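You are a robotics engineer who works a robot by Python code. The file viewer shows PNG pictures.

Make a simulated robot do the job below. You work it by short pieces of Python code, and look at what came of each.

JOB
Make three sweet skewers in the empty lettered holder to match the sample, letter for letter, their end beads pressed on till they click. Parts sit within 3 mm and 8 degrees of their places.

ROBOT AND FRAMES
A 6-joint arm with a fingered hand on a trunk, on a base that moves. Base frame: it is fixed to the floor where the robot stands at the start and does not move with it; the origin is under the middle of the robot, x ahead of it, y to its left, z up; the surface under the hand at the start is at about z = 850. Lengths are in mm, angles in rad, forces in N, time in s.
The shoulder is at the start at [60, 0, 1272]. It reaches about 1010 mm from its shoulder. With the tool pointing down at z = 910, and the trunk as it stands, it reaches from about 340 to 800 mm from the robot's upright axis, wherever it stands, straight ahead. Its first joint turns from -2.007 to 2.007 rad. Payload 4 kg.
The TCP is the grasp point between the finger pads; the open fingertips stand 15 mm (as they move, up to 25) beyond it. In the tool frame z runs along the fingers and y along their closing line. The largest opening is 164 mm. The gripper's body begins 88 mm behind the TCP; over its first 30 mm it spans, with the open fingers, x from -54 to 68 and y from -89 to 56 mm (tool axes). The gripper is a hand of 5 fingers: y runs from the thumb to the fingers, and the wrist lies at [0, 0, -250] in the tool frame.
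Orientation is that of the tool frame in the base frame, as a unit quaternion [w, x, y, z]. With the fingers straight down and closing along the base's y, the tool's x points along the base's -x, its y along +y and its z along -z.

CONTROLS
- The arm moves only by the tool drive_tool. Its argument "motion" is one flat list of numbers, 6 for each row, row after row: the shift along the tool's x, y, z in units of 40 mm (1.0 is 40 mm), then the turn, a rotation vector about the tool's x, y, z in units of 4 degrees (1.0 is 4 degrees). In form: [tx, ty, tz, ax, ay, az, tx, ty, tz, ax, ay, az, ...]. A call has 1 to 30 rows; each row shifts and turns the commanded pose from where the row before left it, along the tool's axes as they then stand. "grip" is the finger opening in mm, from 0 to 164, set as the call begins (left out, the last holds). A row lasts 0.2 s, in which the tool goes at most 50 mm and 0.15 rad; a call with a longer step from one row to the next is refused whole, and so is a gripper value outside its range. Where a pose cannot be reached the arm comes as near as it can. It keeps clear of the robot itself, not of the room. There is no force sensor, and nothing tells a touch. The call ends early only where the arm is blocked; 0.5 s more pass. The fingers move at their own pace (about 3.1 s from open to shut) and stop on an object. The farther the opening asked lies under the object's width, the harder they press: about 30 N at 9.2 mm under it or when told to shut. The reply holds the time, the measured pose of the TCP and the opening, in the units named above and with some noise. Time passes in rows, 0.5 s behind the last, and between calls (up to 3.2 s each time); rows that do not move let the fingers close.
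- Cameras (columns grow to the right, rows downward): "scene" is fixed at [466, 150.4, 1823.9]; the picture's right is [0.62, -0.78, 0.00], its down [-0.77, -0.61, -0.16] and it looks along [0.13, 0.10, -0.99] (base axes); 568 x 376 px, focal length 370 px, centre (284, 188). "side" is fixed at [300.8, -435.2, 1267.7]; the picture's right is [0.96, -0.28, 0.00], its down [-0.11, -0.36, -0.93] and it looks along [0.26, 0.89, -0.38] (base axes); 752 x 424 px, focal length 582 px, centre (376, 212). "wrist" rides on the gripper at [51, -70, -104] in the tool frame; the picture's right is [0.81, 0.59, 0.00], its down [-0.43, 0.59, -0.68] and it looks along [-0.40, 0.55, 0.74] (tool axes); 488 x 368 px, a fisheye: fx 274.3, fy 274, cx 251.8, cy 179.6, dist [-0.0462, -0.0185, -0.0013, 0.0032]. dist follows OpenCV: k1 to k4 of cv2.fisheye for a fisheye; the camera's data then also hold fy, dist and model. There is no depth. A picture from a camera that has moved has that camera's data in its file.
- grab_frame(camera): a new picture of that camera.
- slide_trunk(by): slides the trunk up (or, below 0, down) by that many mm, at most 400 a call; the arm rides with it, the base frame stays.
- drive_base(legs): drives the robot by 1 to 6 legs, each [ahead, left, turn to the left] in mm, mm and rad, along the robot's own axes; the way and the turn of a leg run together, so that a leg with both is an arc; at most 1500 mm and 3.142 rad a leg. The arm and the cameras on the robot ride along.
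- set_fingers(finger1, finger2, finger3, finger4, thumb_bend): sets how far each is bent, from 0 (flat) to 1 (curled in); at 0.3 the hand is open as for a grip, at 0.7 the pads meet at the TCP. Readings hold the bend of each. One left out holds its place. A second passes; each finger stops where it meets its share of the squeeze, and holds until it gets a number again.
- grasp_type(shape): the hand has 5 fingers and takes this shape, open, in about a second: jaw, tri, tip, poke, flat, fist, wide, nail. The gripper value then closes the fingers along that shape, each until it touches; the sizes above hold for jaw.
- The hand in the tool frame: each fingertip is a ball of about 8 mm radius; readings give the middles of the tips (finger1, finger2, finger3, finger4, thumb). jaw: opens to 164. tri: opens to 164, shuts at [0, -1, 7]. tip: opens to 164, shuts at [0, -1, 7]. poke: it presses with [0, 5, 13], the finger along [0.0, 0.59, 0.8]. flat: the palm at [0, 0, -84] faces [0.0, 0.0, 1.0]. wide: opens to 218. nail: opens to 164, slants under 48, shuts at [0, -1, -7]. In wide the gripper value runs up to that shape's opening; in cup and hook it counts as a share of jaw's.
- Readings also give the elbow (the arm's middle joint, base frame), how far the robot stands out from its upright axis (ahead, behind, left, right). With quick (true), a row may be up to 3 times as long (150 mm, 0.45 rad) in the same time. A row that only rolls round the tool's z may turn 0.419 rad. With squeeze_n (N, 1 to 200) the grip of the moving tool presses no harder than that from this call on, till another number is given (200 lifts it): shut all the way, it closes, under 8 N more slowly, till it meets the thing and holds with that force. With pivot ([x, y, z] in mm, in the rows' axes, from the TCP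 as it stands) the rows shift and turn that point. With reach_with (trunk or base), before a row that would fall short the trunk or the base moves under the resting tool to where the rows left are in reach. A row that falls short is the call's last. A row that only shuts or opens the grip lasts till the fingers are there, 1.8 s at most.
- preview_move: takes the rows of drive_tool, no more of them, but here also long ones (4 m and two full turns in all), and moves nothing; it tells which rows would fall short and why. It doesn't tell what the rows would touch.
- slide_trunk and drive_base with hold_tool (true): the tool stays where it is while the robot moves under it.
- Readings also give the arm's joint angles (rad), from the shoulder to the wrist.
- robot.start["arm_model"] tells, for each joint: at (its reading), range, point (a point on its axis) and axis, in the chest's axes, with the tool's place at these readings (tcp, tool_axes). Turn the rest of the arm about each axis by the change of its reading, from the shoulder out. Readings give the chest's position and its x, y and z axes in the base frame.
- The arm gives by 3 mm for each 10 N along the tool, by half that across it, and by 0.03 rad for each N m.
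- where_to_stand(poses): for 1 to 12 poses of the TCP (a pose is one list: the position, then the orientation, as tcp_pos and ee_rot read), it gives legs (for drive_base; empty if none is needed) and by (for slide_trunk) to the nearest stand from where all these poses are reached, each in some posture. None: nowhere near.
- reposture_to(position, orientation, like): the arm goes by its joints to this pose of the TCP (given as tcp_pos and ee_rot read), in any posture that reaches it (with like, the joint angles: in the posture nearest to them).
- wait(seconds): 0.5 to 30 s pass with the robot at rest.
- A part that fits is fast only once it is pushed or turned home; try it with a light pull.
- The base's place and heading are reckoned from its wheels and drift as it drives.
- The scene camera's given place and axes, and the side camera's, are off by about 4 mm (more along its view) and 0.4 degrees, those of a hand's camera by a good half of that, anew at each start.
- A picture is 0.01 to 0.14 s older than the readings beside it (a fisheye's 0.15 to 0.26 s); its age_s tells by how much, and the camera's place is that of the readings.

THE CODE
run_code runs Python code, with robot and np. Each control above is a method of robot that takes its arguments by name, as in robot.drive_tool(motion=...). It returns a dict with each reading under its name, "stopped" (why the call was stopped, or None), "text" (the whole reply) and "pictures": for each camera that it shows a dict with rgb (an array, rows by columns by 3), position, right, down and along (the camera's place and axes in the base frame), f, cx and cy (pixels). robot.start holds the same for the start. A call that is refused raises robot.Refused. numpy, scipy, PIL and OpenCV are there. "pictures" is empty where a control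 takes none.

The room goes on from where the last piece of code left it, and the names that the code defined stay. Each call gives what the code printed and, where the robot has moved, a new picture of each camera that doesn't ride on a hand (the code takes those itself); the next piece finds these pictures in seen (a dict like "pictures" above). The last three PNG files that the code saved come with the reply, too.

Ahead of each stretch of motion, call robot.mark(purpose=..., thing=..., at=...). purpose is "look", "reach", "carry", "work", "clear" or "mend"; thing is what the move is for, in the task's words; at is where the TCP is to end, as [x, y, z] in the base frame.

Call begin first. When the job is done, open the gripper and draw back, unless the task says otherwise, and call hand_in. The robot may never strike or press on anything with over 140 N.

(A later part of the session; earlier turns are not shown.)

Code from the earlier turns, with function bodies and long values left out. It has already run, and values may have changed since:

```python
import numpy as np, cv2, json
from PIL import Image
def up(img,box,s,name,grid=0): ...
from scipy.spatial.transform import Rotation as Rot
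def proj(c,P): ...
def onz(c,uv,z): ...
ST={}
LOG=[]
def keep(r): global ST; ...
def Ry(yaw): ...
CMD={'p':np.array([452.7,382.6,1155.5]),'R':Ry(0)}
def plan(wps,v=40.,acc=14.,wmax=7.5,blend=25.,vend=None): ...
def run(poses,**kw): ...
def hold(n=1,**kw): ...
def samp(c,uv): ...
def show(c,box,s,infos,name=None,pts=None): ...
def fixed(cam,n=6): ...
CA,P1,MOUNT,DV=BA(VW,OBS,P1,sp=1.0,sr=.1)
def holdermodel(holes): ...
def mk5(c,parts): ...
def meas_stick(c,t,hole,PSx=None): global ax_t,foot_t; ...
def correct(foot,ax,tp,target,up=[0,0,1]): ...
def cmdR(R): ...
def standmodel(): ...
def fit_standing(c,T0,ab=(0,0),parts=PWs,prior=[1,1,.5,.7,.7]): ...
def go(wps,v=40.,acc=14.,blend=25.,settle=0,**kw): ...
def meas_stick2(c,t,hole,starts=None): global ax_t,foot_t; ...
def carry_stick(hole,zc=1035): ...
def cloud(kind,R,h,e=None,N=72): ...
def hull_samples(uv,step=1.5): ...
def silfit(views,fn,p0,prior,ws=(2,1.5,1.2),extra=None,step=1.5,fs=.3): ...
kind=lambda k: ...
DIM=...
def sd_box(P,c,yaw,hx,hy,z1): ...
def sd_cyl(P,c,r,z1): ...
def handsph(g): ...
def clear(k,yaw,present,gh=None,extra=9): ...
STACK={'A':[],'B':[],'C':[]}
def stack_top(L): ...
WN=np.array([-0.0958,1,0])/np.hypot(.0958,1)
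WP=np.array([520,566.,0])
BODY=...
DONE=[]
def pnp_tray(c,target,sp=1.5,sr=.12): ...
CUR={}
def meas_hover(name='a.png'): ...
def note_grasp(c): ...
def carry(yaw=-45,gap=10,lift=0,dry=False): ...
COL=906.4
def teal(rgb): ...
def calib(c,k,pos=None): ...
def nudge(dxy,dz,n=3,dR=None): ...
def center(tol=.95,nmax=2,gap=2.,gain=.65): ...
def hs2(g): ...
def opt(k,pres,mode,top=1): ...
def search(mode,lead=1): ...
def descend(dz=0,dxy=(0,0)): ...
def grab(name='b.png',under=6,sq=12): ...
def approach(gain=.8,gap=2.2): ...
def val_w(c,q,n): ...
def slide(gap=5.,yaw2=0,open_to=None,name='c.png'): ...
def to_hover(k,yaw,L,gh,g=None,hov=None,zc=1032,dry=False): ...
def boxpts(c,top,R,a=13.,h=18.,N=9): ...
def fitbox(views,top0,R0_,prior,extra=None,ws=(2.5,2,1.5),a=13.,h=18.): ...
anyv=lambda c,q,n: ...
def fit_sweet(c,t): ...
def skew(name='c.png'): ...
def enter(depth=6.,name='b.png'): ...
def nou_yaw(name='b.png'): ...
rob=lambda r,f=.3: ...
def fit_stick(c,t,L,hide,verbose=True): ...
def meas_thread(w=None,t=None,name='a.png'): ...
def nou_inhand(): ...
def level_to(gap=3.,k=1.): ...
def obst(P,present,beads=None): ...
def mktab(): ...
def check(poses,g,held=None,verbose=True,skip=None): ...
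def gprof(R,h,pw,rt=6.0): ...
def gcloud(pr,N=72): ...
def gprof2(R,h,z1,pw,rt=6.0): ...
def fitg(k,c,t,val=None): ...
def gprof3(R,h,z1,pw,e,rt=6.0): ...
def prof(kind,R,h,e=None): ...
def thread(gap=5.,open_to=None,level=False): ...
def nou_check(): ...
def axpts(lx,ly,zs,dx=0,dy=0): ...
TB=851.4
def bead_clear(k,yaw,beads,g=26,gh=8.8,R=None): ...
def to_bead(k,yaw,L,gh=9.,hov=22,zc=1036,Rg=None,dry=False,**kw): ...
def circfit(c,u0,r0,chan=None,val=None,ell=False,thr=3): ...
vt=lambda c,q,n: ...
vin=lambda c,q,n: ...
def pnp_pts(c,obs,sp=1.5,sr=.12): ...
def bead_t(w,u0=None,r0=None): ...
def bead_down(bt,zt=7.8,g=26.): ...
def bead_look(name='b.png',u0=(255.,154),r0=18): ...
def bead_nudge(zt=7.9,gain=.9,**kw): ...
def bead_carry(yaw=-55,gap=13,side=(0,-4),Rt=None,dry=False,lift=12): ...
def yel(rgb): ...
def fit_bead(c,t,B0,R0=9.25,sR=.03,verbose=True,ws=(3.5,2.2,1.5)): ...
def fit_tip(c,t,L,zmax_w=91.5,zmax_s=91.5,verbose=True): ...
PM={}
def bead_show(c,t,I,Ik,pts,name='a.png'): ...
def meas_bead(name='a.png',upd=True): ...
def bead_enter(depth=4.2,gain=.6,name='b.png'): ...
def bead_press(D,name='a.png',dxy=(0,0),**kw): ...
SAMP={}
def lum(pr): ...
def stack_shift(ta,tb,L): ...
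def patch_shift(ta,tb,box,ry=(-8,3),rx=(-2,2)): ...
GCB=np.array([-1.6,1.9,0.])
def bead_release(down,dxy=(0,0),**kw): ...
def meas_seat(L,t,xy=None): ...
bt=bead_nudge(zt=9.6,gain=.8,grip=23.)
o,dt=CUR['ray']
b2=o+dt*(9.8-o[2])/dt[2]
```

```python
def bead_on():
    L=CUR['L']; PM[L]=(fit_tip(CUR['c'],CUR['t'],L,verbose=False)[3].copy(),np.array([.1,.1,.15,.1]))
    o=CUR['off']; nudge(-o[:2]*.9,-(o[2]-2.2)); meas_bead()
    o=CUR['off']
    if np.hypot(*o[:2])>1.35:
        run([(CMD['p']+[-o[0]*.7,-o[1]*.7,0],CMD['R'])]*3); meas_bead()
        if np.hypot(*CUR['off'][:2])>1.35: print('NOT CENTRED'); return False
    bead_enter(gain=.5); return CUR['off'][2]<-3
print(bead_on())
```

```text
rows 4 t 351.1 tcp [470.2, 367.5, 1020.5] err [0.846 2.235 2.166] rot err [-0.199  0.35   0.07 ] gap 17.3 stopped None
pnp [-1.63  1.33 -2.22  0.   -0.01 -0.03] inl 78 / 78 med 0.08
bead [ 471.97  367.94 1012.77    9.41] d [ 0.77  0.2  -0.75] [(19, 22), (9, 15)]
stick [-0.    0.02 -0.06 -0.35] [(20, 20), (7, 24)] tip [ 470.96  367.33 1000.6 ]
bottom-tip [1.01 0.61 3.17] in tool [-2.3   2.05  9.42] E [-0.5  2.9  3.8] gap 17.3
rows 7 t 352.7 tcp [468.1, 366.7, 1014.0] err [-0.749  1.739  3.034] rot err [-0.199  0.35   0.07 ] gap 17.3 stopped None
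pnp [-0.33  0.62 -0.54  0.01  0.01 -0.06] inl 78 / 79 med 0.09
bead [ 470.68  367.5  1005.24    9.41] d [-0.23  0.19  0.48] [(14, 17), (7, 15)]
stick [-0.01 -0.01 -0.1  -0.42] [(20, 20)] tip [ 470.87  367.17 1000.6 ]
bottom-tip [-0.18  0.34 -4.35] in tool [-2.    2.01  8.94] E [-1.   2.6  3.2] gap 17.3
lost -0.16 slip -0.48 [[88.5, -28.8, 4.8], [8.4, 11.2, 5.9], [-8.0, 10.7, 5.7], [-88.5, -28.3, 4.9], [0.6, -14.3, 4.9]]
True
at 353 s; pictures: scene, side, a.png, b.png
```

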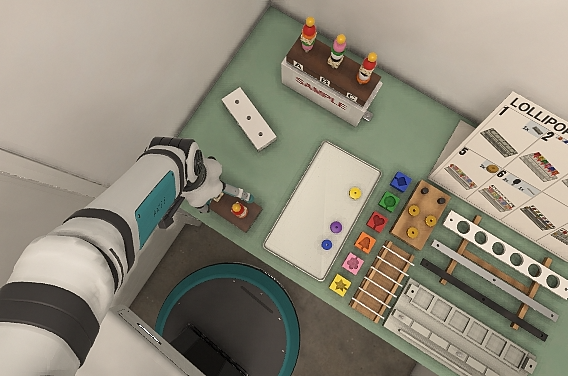

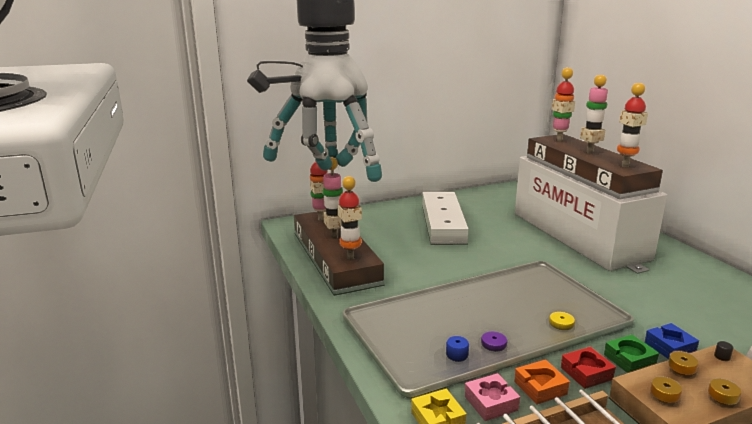

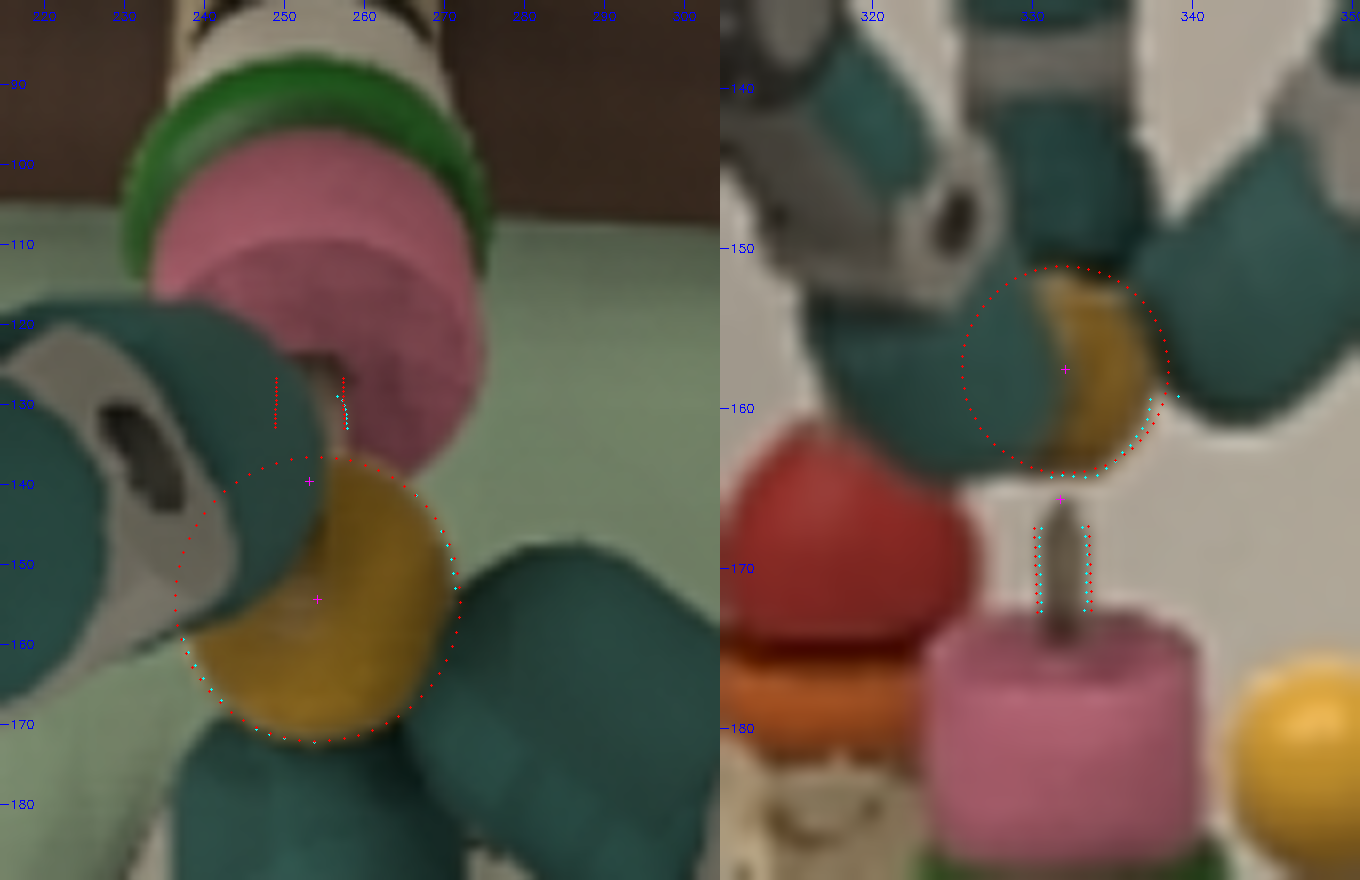

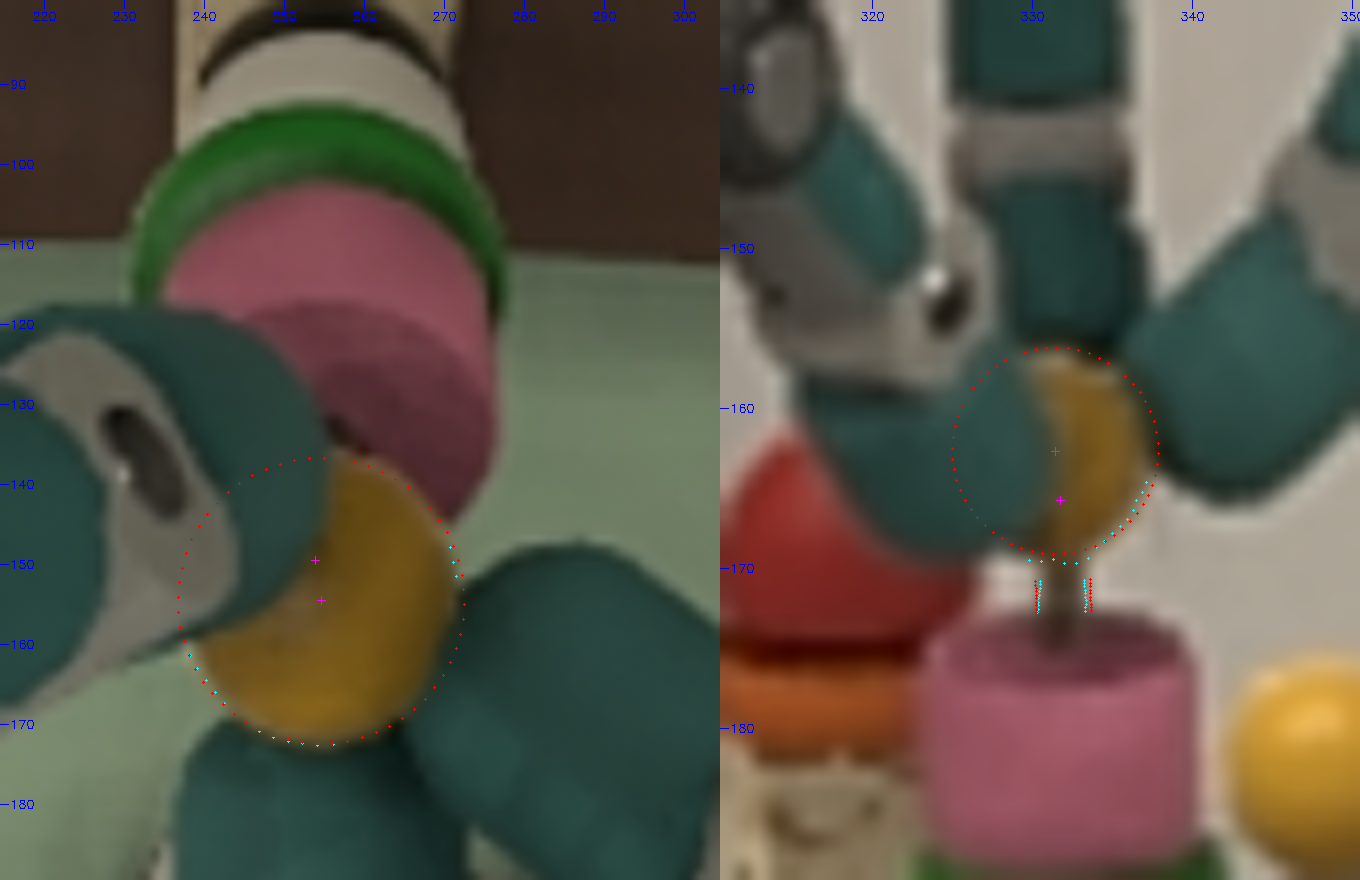

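```python
robot.mark(purpose='work',thing='end bead on B',at=[471,367.5,1007])
bead_press(CUR['B'][2]-999.3+10.,dxy=(0,-.4),grip=8.,squeeze_n=22)
```

```text
rows 8 t 354.4 tcp [469.7, 368.1, 1005.2] err [ 0.851  3.539 10.176] rot err [-0.022 -0.102 -0.035] gap 19.3 stopped None
pnp [ 0.35 -0.87 -0.3   0.03  0.03 -0.03] inl 78 / 78 med 0.08
bead [470.96 369.12 999.85   9.4 ] d [0.29 0.54 2.68] [(14, 16), (7, 8)]
bottom-tip [ 0.09  1.95 -9.75] in tool [-1.81  2.61  6.26] E [-1.1  4.1 11.1] gap 19.3
bead z 999.85 moved -5.39 slip -2.67 arm gave 8.5 [[88.5, -28.8, 4.8], [6.6, 11.7, 5.1], [-7.6, 11.4, 5.0], [-91.0, -28.9, 5.2], [-0.5, -13.0, 4.3]]
at 354 s; pictures: scene, side, a.png
```

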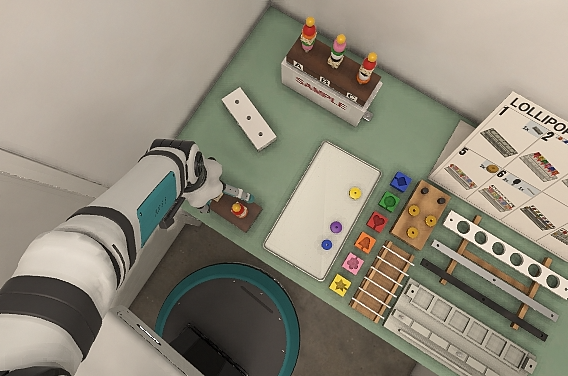

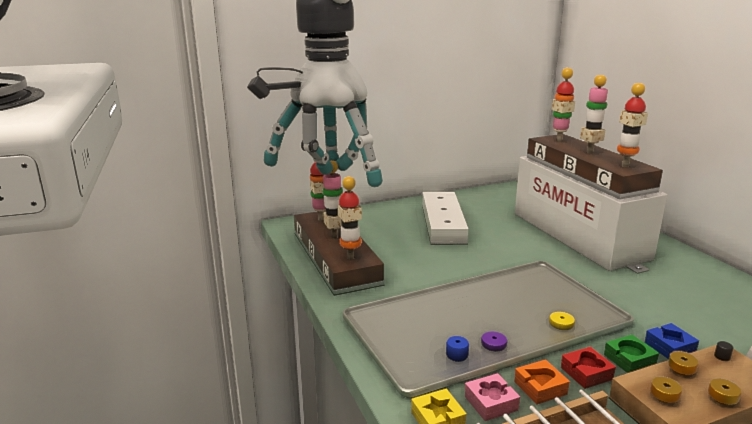

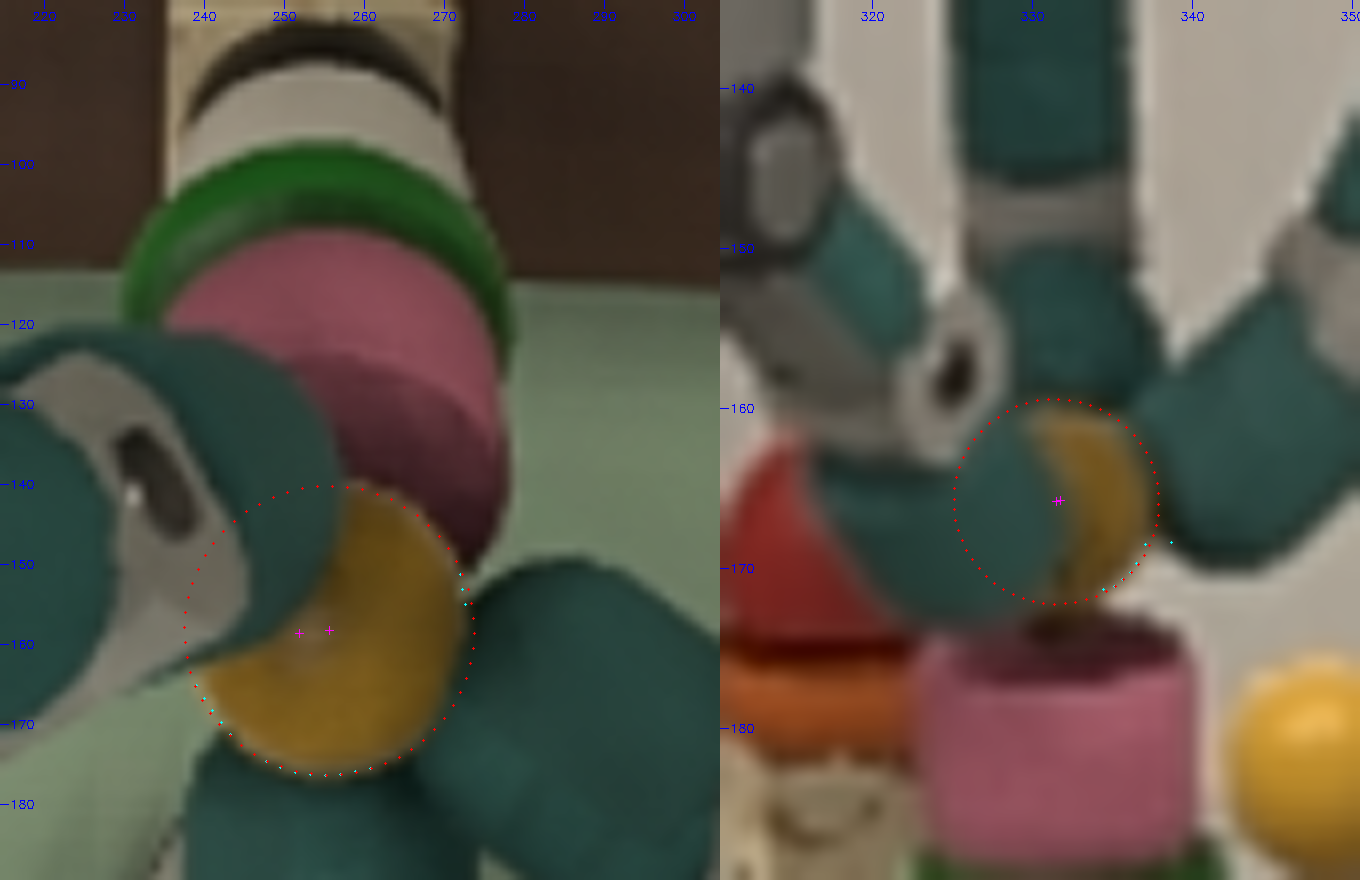

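```python
t_press=fixed('side',20)
bead_press(-15.,dxy=(0,.3),grip=12.,squeeze_n=12); t_pull=fixed('side',20)
for nm,bx in (('bead',(333,162,338,171)),('pink',(328,177,342,190)),('green/white',(326,186,340,200)),('black/nougat',(325,205,337,227))): print(nm,patch_shift(t_press,t_pull,bx))
Image.fromarray(np.hstack([up(x_['rgb'],(305,145,370,255),8,None,10) for x_ in (t_press,t_pull)])).save('b.png')
```

```text
rows 8 t 356.1 tcp [470.2, 363.6, 1011.6] err [ 1.351 -1.261  1.576] rot err [-0.094  0.305 -0.035] gap 16.2 stopped None
pnp [ 0.9   0.36  0.02  0.    0.06 -0.04] inl 78 / 80 med 0.08
bead [ 470.8   367.02 1002.25    9.41] d [-0.87 -0.53 -2.83] [(13, 15), (7, 8)]
bottom-tip [-0.07 -0.15 -7.35] in tool [-1.6   1.61  9.1 ] E [-0.3  2.2  1.3] gap 16.2
bead z 1002.25 moved 2.4 slip 2.83 arm gave -1.3 [[88.5, -28.8, 4.8], [7.9, 10.8, 5.8], [-8.0, 11.0, 6.4], [-88.0, -29.8, 4.8], [-0.3, -13.9, 5.2]]
bead [ 0.7   -2.3    0.055]
pink [ 0.3   -1.25   0.027]
green/white [ 0.45 -1.2   0.01]
black/nougat [ 0.15  -1.35   0.018]
at 356 s; pictures: scene, side, a.png, b.png
```

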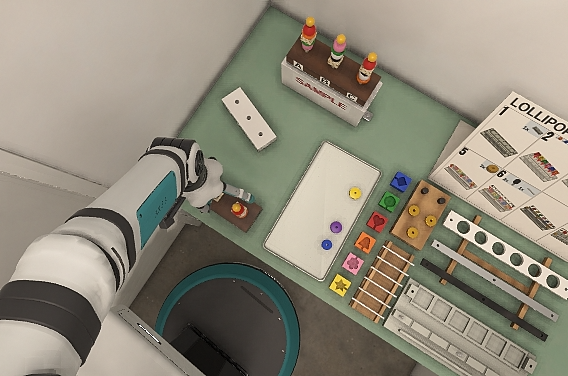

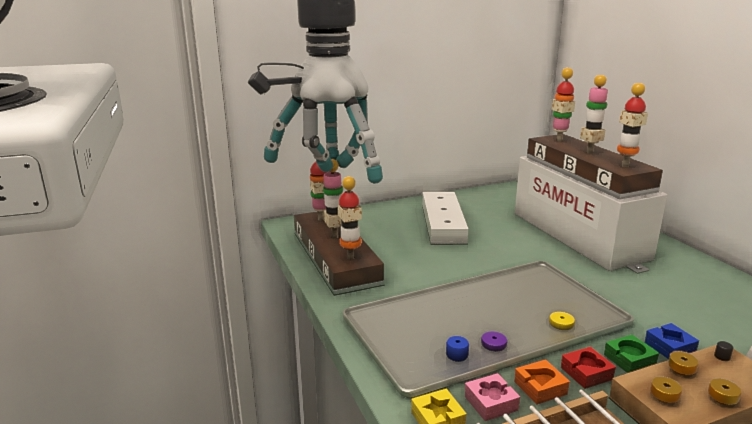

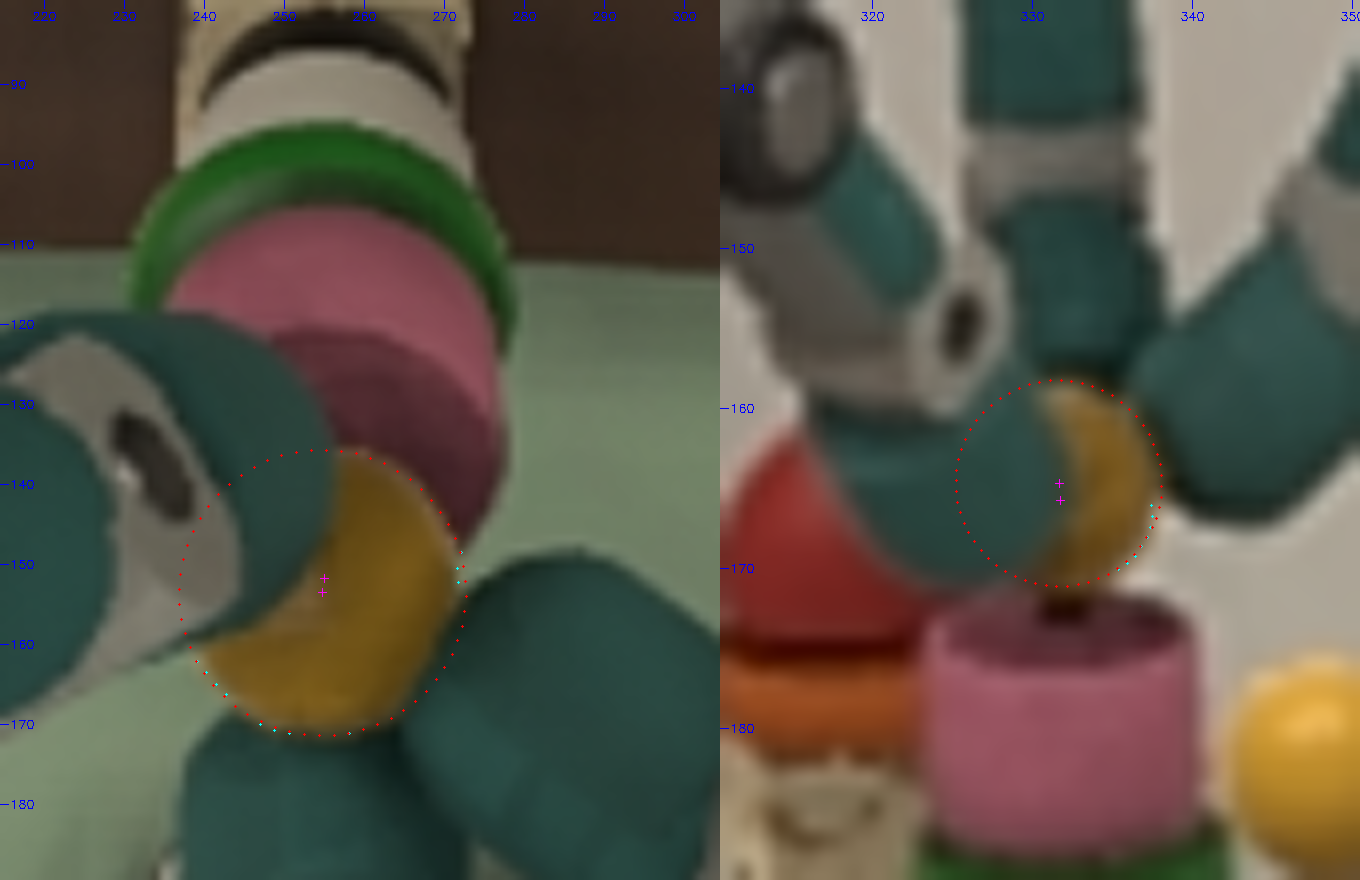

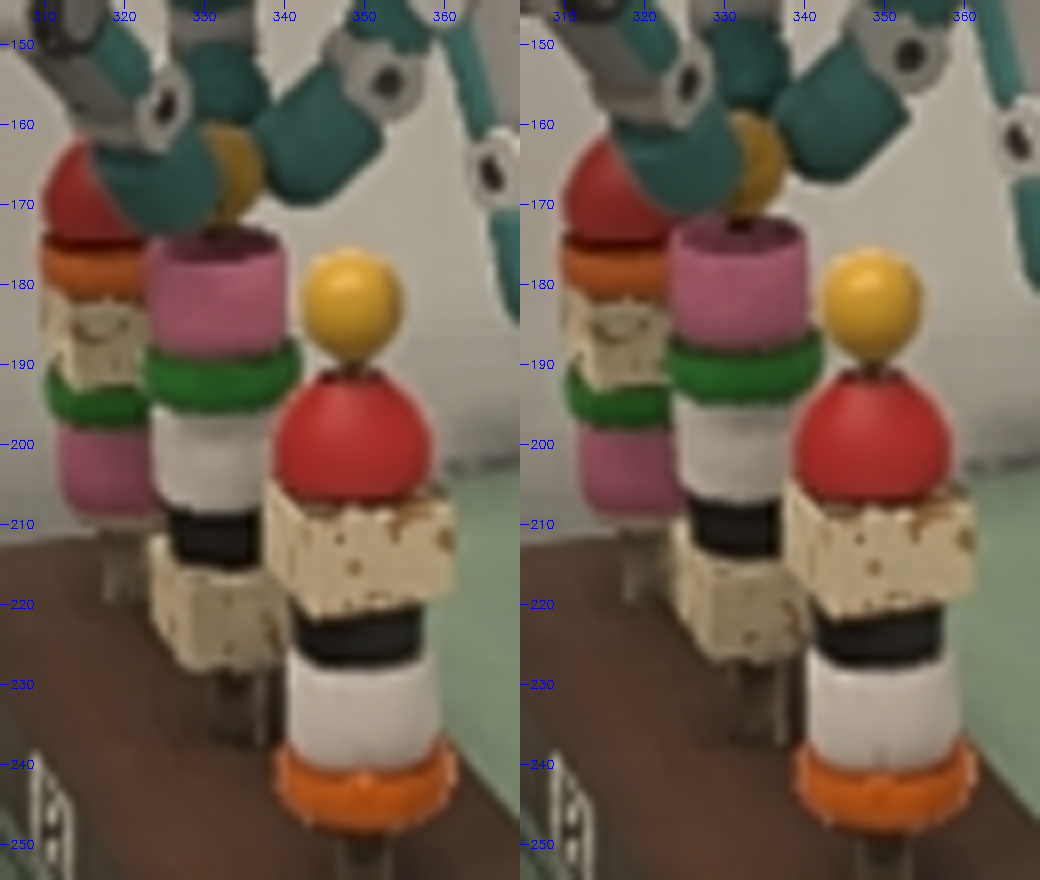

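```python
s=fixed('scene',16); s0=dict(s); 
xs=np.linspace(100,1000,19); wl=lambda z,dy=0:np.stack([xs,566+dy+(xs-520)*.096,z+0*xs],1)
try: s0['rgb']=robot.start['pictures']['scene']['rgb']
except Exception as e: print(e)
show(s0,(0,0,300,376),3.3,[],'a.png',pts=np.vstack([proj(s,wl(851.4)),proj(s,wl(0))]))
t=fixed('side',12); show(t,(160,0,600,424),2.5,[],'b.png',pts=np.vstack([proj(t,wl(851.4))]));
```

```text
at 356 s; pictures: a.png, b.png
```

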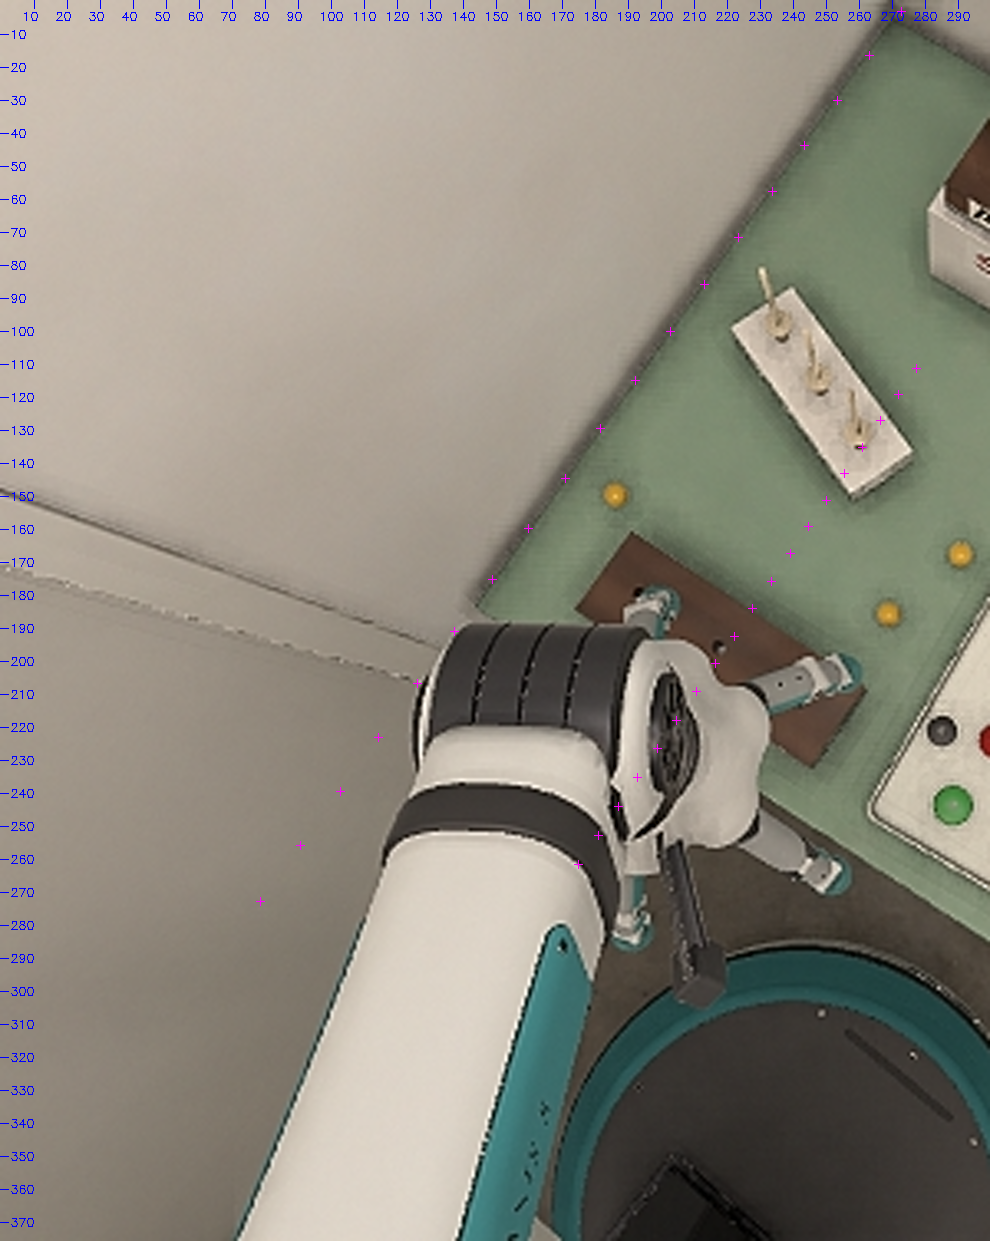

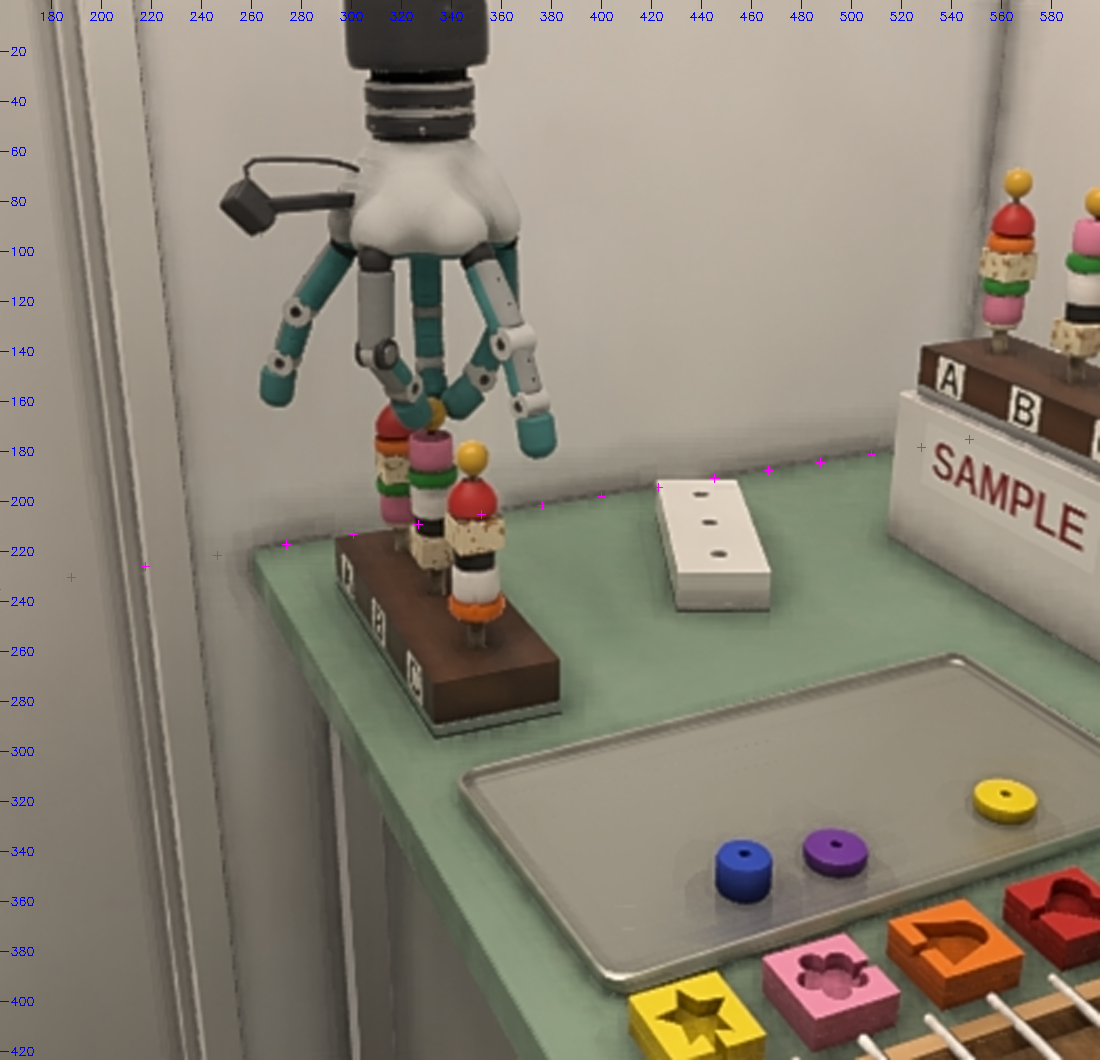

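```python
def vline(obs):
    A=[];b=[]
    for c_,uvs in obs:
        for uv in uvs:
            P=onz(c_,np.array(uv,float),c_['position'][2]-300); d=(P-c_['position'])[:2]; n=np.array([-d[1],d[0]])/np.linalg.norm(d); A.append(n); b.append(n@c_['position'][:2])
    x=np.linalg.lstsq(np.array(A),np.array(b),rcond=None)[0]; return x,(np.array(A)@x-b).round(1)
x,r=vline([(t,[(215.5,20),(236,230),(256,420)]),(s,[(2,149),(66,172.5),(130,195)])]); print('door frame edge',x.round(1),r,'table-edge line there',566+(x[0]-520)*.096)
x,r=vline([(t,[(563,10),(552,110)]),(s,[(270,3)])]); print('corner',x.round(1),r,566+(x[0]-520)*.096)
def hand3(g,g1,f4=0):
    S=[]
    for a_,gg in ((54,g),(126,g),(270,g),(198,g1)):
        e=np.array([np.cos(np.radians(a_)),np.sin(np.radians(a_)),0]); r=gg/2+8; kn=45+max(0,gg-30)*.2
        for rr,z,rad in [(r,7,8.5),(r+4,0,10),(r+8,-6,10),(r+12,-14,10),(min(r+17,kn),-26,9),(kn,-45,11),(42+(kn-45)/2,-65,10)]: S.append([*(e*rr+[0,0,z]),rad])
    e=np.array([np.cos(np.radians(-18)),np.sin(np.radians(-18)),0])
    for rr,z,rad in [(117.6,-9.5,8.5),(110,-15,10),(100,-27,10),(80,-47,11),(60,-68,10)]: S.append([*(e*rr+[0,0,z]),rad])
    return np.array(S)
def Rlean(yaw,ld,la): return Rot.from_rotvec(np.radians(la)*np.array([-np.sin(np.radians(ld)),np.cos(np.radians(ld)),0]))*Ry(yaw)
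def clear3(R,zt=9.8,g=27,g1=36,dz=0):
    X=np.vstack([hand3(g,g1),BODY]); P=R.apply(X[:,:3]-[0,0,zt])+np.r_[P1['bead3'][:2],860.+dz]; o={}
    o['holder']=sd_box(P,P1['holeB'],5,38,111,886); o['stand']=sd_box(P,np.array([683,441]),-16,31,86,879); o['wall']=-(P-WP)@WN
    for L in 'ABC': h=P1['hole'+L]; o['sk'+L]=np.minimum(sd_cyl(P,h,18,987),sd_cyl(P,h,10,1010))
    o['table']=P[:,2]-TB; return {j:(round(float((v-X[:,3]).min()),1),int((v-X[:,3]).argmin())) for j,v in o.items()}
for yaw,ld,la in [(-66.5,-84.5,6),(-66.5,-84.5,8),(-66.5,-84.5,10),(-66.5,-60,9),(-66.5,-60,11),(-62,-60,10),(-70,-60,10),(-66.5,-45,12)]: print(yaw,ld,la,clear3(Rlean(yaw,ld,la)))
print([(l['bend'],l['fingertips'][0],l['fingertips'][1]) for l in LOG[-200:] if .3<l['bend'][1]<.6][:8])
```

```text
door frame edge [331.2 554. ] [ 2.2 -0.8 -1.5  0.8 -0.5 -0.3] table-edge line there 547.875394997744
corner [999.3 621.3] [-0.1  0.1 -0. ] 612.0142953501555
-66.5 -84.5 6 {'holder': (9.3, 23), 'stand': (99.6, 12), 'wall': (-55.6, 28), 'skA': (16.5, 33), 'skB': (76.5, 42), 'skC': (145.2, 42), 'table': (0.2, 21)}
-66.5 -84.5 8 {'holder': (9.3, 23), 'stand': (98.8, 12), 'wall': (-54.5, 28), 'skA': (13.2, 43), 'skB': (73.5, 42), 'skC': (141.8, 42), 'table': (-0.7, 21)}
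-66.5 -84.5 10 {'holder': (9.3, 23), 'stand': (97.9, 12), 'wall': (-53.3, 28), 'skA': (9.8, 43), 'skB': (70.6, 42), 'skC': (138.5, 42), 'table': (-1.7, 21)}
-66.5 -60 9 {'holder': (10.1, 23), 'stand': (94.9, 12), 'wall': (-54.1, 28), 'skA': (15.8, 43), 'skB': (77.0, 42), 'skC': (143.9, 42), 'table': (-0.8, 21)}
-66.5 -60 11 {'holder': (10.3, 23), 'stand': (93.3, 12), 'wall': (-52.9, 28), 'skA': (13.7, 43), 'skB': (75.4, 42), 'skC': (141.5, 42), 'table': (-1.7, 21)}
-62 -60 10 {'holder': (9.4, 18), 'stand': (94.6, 12), 'wall': (-47.8, 28), 'skA': (12.8, 43), 'skB': (78.3, 42), 'skC': (144.1, 42), 'table': (-1.4, 21)}
-70 -60 10 {'holder': (8.1, 23), 'stand': (94.0, 12), 'wall': (-57.5, 28), 'skA': (16.4, 43), 'skB': (74.7, 42), 'skC': (141.8, 42), 'table': (-1.1, 21)}
-66.5 -45 12 {'holder': (10.9, 22), 'stand': (90.7, 12), 'wall': (-53.1, 28), 'skA': (18.1, 43), 'skB': (79.9, 42), 'skC': (144.9, 42), 'table': (-1.3, 21)}
[]
at 356 s; pictures: none, as the robot has not moved
```

```python
_h3=hand3
def hand3(g,g1):
    S=_h3(g,g1).copy(); S[:,0]*=-1; return S
for yaw,ld,la in [(-66.5,-84.5,0),(-66.5,-84.5,4),(-66.5,-84.5,6),(-66.5,-84.5,8),(-66.5,-60,7),(-66.5,-60,9),(-70,-60,7),(-63,-60,7),(-66.5,-45,9),(-66.5,-45,11),(-68,-30,10)]: print(yaw,ld,la,clear3(Rlean(yaw,ld,la)))
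print(sorted(set((l['bend'][0],round(float(np.hypot(*l['fingertips'][0][:2])),0),l['fingertips'][0][2]) for l in LOG if 'bend' in l))[::6])
print(sorted(set((l['bend'][1],round(float(np.hypot(*l['fingertips'][1][:2])),0)) for l in LOG if 'bend' in l))[::2])
print(sorted(set((l['bend'][4],round(float(np.hypot(*l['fingertips'][4][:2])),0)) for l in LOG if 'bend' in l))[::2])
```

```text
-66.5 -84.5 0 {'holder': (9.9, 29), 'stand': (100.7, 28), 'wall': (-16.5, 36), 'skA': (25.9, 33), 'skB': (38.7, 28), 'skC': (93.6, 28), 'table': (2.9, 0)}
-66.5 -84.5 4 {'holder': (9.9, 29), 'stand': (100.3, 28), 'wall': (1.0, 26), 'skA': (19.5, 33), 'skB': (38.2, 28), 'skC': (92.7, 28), 'table': (2.4, 0)}
-66.5 -84.5 6 {'holder': (9.9, 30), 'stand': (99.6, 5), 'wall': (3.0, 26), 'skA': (16.5, 33), 'skB': (38.1, 28), 'skC': (92.4, 28), 'table': (2.2, 0)}
-66.5 -84.5 8 {'holder': (9.9, 30), 'stand': (98.8, 5), 'wall': (5.1, 26), 'skA': (13.2, 43), 'skB': (38.0, 28), 'skC': (92.3, 28), 'table': (1.9, 0)}
-66.5 -60 7 {'holder': (10.9, 29), 'stand': (96.5, 5), 'wall': (3.5, 26), 'skA': (18.1, 43), 'skB': (38.7, 28), 'skC': (92.7, 28), 'table': (1.1, 0)}
-66.5 -60 9 {'holder': (11.0, 29), 'stand': (94.9, 5), 'wall': (5.4, 26), 'skA': (15.8, 43), 'skB': (38.7, 28), 'skC': (92.6, 28), 'table': (0.6, 0)}
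-70 -60 7 {'holder': (4.2, 29), 'stand': (96.3, 5), 'wall': (1.9, 26), 'skA': (20.0, 43), 'skB': (32.4, 28), 'skC': (89.4, 28), 'table': (1.0, 0)}
-63 -60 7 {'holder': (11.2, 17), 'stand': (93.0, 28), 'wall': (2.8, 12), 'skA': (16.3, 43), 'skB': (45.3, 28), 'skC': (96.6, 28), 'table': (1.2, 0)}
-66.5 -45 9 {'holder': (11.7, 29), 'stand': (93.4, 5), 'wall': (4.2, 26), 'skA': (19.7, 43), 'skB': (39.1, 28), 'skC': (92.9, 28), 'table': (0.0, 0)}
-66.5 -45 11 {'holder': (11.9, 29), 'stand': (91.6, 5), 'wall': (5.8, 26), 'skA': (18.6, 43), 'skB': (39.2, 28), 'skC': (92.9, 28), 'table': (-0.6, 0)}
-68 -30 10 {'holder': (9.8, 29), 'stand': (91.4, 5), 'wall': (2.3, 26), 'skA': (24.7, 43), 'skB': (37.1, 28), 'skC': (91.9, 28), 'table': (-0.7, 0)}
[(0.0, 115.0, -7.9), (0.0, 117.0, -9.1), (0.0, 118.0, -11.0), (0.0, 119.0, -11.3), (0.06, 114.0, -8.5), (0.08, 115.0, -6.5), (0.12, 112.0, -4.8), (0.18, 102.0, 2.2), (0.18, 104.0, 1.3), (0.19, 103.0, 1.9), (0.23, 98.0, 4.2), (0.27, 93.0, 5.3), (0.27, 94.0, 6.4)]
[(0.3, 90.0), (0.6, 28.0), (0.61, 26.0), (0.61, 28.0), (0.62, 25.0), (0.63, 23.0), (0.64, 20.0), (0.65, 18.0), (0.65, 20.0), (0.66, 17.0), (0.67, 15.0), (0.68, 14.0), (0.69, 7.0), (0.69, 10.0), (0.7, 8.0)]
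[(0.24, 91.0), (0.6, 27.0), (0.6, 29.0), (0.61, 26.0), (0.62, 18.0), (0.62, 24.0), (0.63, 19.0), (0.63, 21.0), (0.63, 23.0), (0.64, 18.0), (0.64, 20.0), (0.65, 14.0), (0.65, 17.0), (0.66, 11.0), (0.66, 14.0), (0.69, 8.0), (0.7, 6.0), (0.7, 9.0)]
at 356 s; pictures: none, as the robot has not moved
```

```python
R3=Rlean(-66,-84.5,7); print(clear3(R3))
def check3(poses,g=27,g1=38,held=None,verbose=True,full1=False):
    X=np.vstack([hand3(g,g1),BODY]+([handsph(g)[1][:9]] if full1 else [])+([np.array([[0,0,9.5,held]])] if held else [])); res={}
    pp=[(CMD['p'],CMD['R'])]+list(poses)
    for (p0,Ra),(p1,Rb) in zip(pp[:-1],pp[1:]):
        for t_ in(.25,.5,.75,1):
            R=Rot.from_rotvec((Rb*Ra.inv()).as_rotvec()*t_)*Ra; p=p0+(p1-p0)*t_; P=R.apply(X[:,:3])+p; o={}
            for L in 'ABC':
                h=P1['hole'+L]; d=np.minimum(sd_cyl(P,h,18,stack_top(L)),sd_cyl(P,h,10,1009) if L in DONE else sd_cyl(P,h,4,1002))
                if np.linalg.norm(p[:2]-h[:2])<11: d=np.where(np.linalg.norm(P[:,:2]-h[:2],axis=1)<50,99,d)
                o['sk'+L]=d
            o['holder']=sd_box(P,P1['holeB'],5,38,111,886); o['stand']=sd_box(P,np.array([683,441]),-16,31,86,879); o['wall']=-(P-WP)@WN+6
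            for j,v in o.items(): res[j]=min(res.get(j,999),(v-X[:,3]).min())
    if verbose: print('clear',{k:round(float(v)) for k,v in res.items() if v<30})
    return min(res.values())
bead_release(4.5,dxy=(0,0))
r=keep(robot.set_fingers(finger1=.6,finger4=0.)); print(r['time'],r['bend'],r['fingertips'],r['finger_gap'],r['shape'])
```

```text
{'holder': (10.7, 30), 'stand': (99.2, 28), 'wall': (4.3, 26), 'skA': (14.6, 43), 'skB': (39.0, 28), 'skC': (92.8, 28), 'table': (2.0, 14)}
rows 3 t 356.8 tcp [471.6, 366.5, 1008.2] err [2.751 1.639 2.676] rot err [-0.094  0.305 -0.035] gap 17.1 stopped None
rows 2 t 358.5 tcp [470.3, 365.5, 1007.7] err [1.451 0.639 2.176] rot err [-0.094  0.305 -0.035] gap 27.3 stopped None
359.8 [0.25, 0.64, 0.63, 0.0, 0.63] [[91.2, -30.2, 4.8], [12.0, 16.8, 6.1], [-13.1, 17.0, 7.1], [-112.2, -37.5, -11.4], [0.4, -21.3, 5.8]] 76.0 fingers
at 360 s; pictures: scene, side
```

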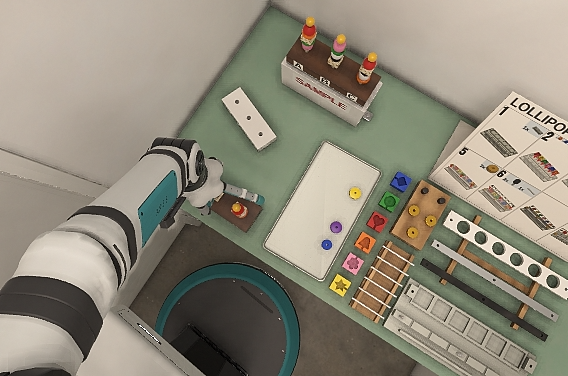

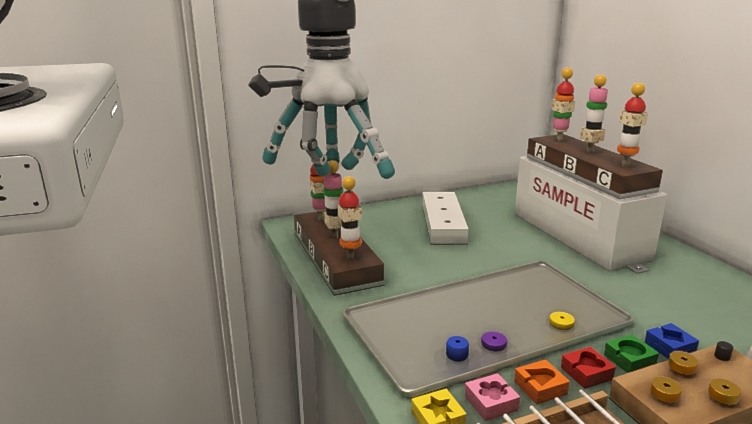

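```python
ctr3=np.r_[P1['bead3'][:2],860.]; tgt3=ctr3-R3.apply([0,0,9.8]); Rq3=cmdR(R3)
CUR.clear(); CUR.update(k='bead3',kd='bead',L='A',tgt=tgt3,Rg=R3)
p0=CMD['p'].copy(); mid=np.array([508,462,1048.])
ps=plan([(np.r_[p0[:2],1048],CMD['R']),(mid,Rq3)],26,7,blend=[14]); m=check3(ps,full1=True); print(len(ps))
if m>5:
    robot.mark(purpose='reach',thing='end bead for A',at=tgt3.round(1).tolist()); run(ps); print(ST['bend'],ST['fingertips'])
    t=fixed('side',20); I=meas_seat('B',t,[470.8,367.3]); show(t,(300,145,380,270),8,I,'a.png')
```

```text
clear {'skB': 21, 'skC': 27, 'wall': 6}
9
rows 9 t 362.1 tcp [507.9, 461.6, 1049.0] err [-0.1 -0.4  1. ] rot err [-0.398 -0.213  0.331] gap 25.2 stopped None
[0.52, 0.64, 0.63, 0.0, 0.63] [[38.5, -12.9, 12.4], [12.0, 16.8, 6.1], [-13.1, 17.0, 7.1], [-112.2, -37.5, -11.4], [0.4, -21.3, 5.8]]
B ball [0.29 0.54 9.03] 22 sweet [  0.57 -12.4 ] 17 centre over top 12.94 bead z 999.54
at 362 s; pictures: scene, side, a.png
```

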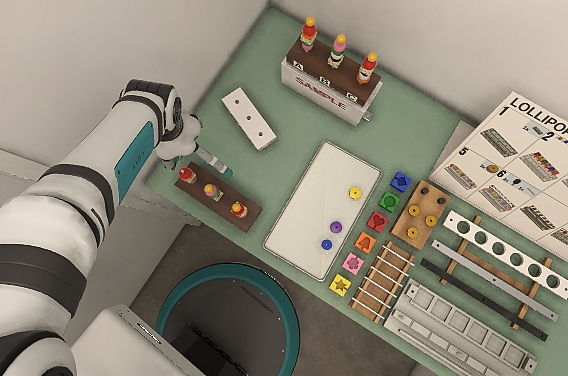

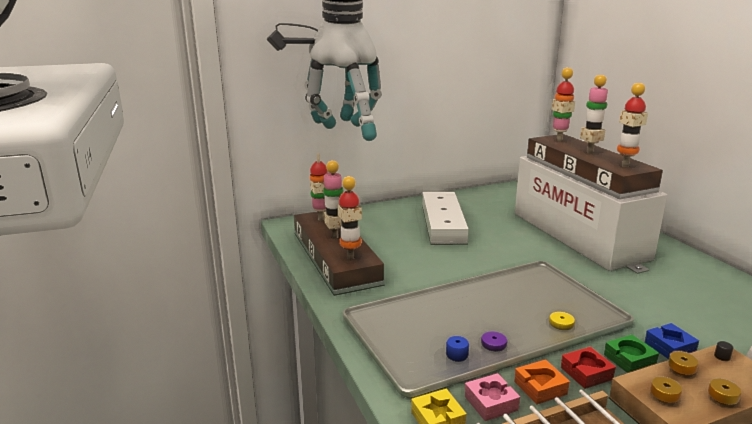

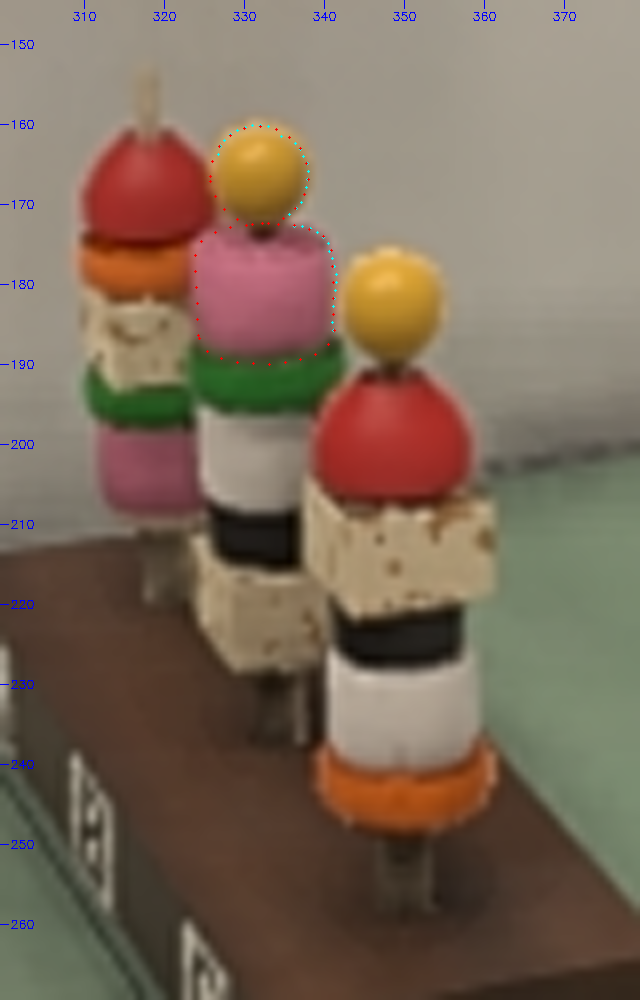

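```python
t=fixed('side',40)
A_=np.radians(np.arange(0,360,10)); T_=np.radians(np.arange(-70,91,8)); BALL=np.stack([np.outer(np.cos(T_),np.cos(A_)),np.outer(np.cos(T_),np.sin(A_)),np.outer(np.sin(T_),1+0*A_)],-1).reshape(-1,3)
def layers(t,L,xy,col,tag):
    d=np.r_[xy,col+50]-t['position']; e=np.cross(d,[0,0,1]); e/=np.linalg.norm(e); z=col; out=[]; II=[]
    for k in STACK[L]:
        kd=kind(k); z+=DIM[kd][1]; cl=cloud(kd,*DIM[kd])
        if kd=='nou': cl=Rot.from_euler('z',5.5,degrees=True).apply(cl)
        uc=proj(t,np.r_[xy,z-DIM[kd][1]])
        i=STACK[L].index(k); below=DIM[kind(STACK[L][i-1])][0] if i else 11
        if kd=='nou' or DIM[kd][0]>below or kd=='red':
            p,I=silfit([(t,lambda c,q,n:(n[:,1]>.8)&(q[:,0]<uc[0]+3.5)&(q[:,0]>uc[0]-5))],lambda p:cl+np.r_[xy,z+p[0]],[0.],[3],ws=(1.5,1.2)); out.append((kd,round(p[0],2),I[0]['n'])); II+=I
    pb,Ib=silfit([(t,lambda c,q,n:(n[:,1]<.7)&~(samp(c,q+1.5*n)[:,0]>1.3*samp(c,q+1.5*n)[:,1]))],lambda p:BALL*p[2]+np.r_[xy,col+92]+e*p[0]+[0,0,p[1]],[0,0,8.85],[2,2,.05],ws=(2,1.5,1.2))
    print(tag,L,out,'bead over collar',round(92+pb[1],2),pb.round(2),Ib[0]['n']); return II+Ib
IS=[];IM=[]
for L in 'ABC': IS+=layers(t,L,SAMP[L][0][:2],1016.4,'sample')
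for L,xy in (('B',[471.0,367.5]),('C',[477.5,292.3])): IM+=layers(t,L,np.array(xy),COL,'mine')
show(t,(545,60,660,170),9,IS,'a.png'); show(t,(300,150,375,262),9,IM,'b.png');
```

```text
sample A [('pink', np.float64(0.52), 9), ('green', np.float64(-0.26), 8), ('nou', np.float64(0.68), 9), ('or', np.float64(0.71), 7), ('red', np.float64(0.03), 8)] bead over collar 92.49 [-0.11  0.49  8.84] 26
sample B [('nou', np.float64(-0.2), 7), ('white', np.float64(0.48), 9), ('green', np.float64(0.12), 8)] bead over collar 92.14 [0.02 0.14 8.85] 29
sample C [('or', np.float64(0.04), 8), ('nou', np.float64(0.14), 9), ('red', np.float64(-0.04), 9)] bead over collar 91.93 [-0.19 -0.07  8.85] 31
mine B [('nou', np.float64(-0.39), 7), ('white', np.float64(0.57), 8), ('green', np.float64(0.85), 8)] bead over collar 93.3 [0.25 1.3  8.86] 21
mine C [('or', np.float64(0.37), 8), ('nou', np.float64(-0.51), 8), ('red', np.float64(-0.59), 6)] bead over collar 92.99 [-0.39  0.99  8.85] 21
at 362 s; pictures: a.png, b.png
```

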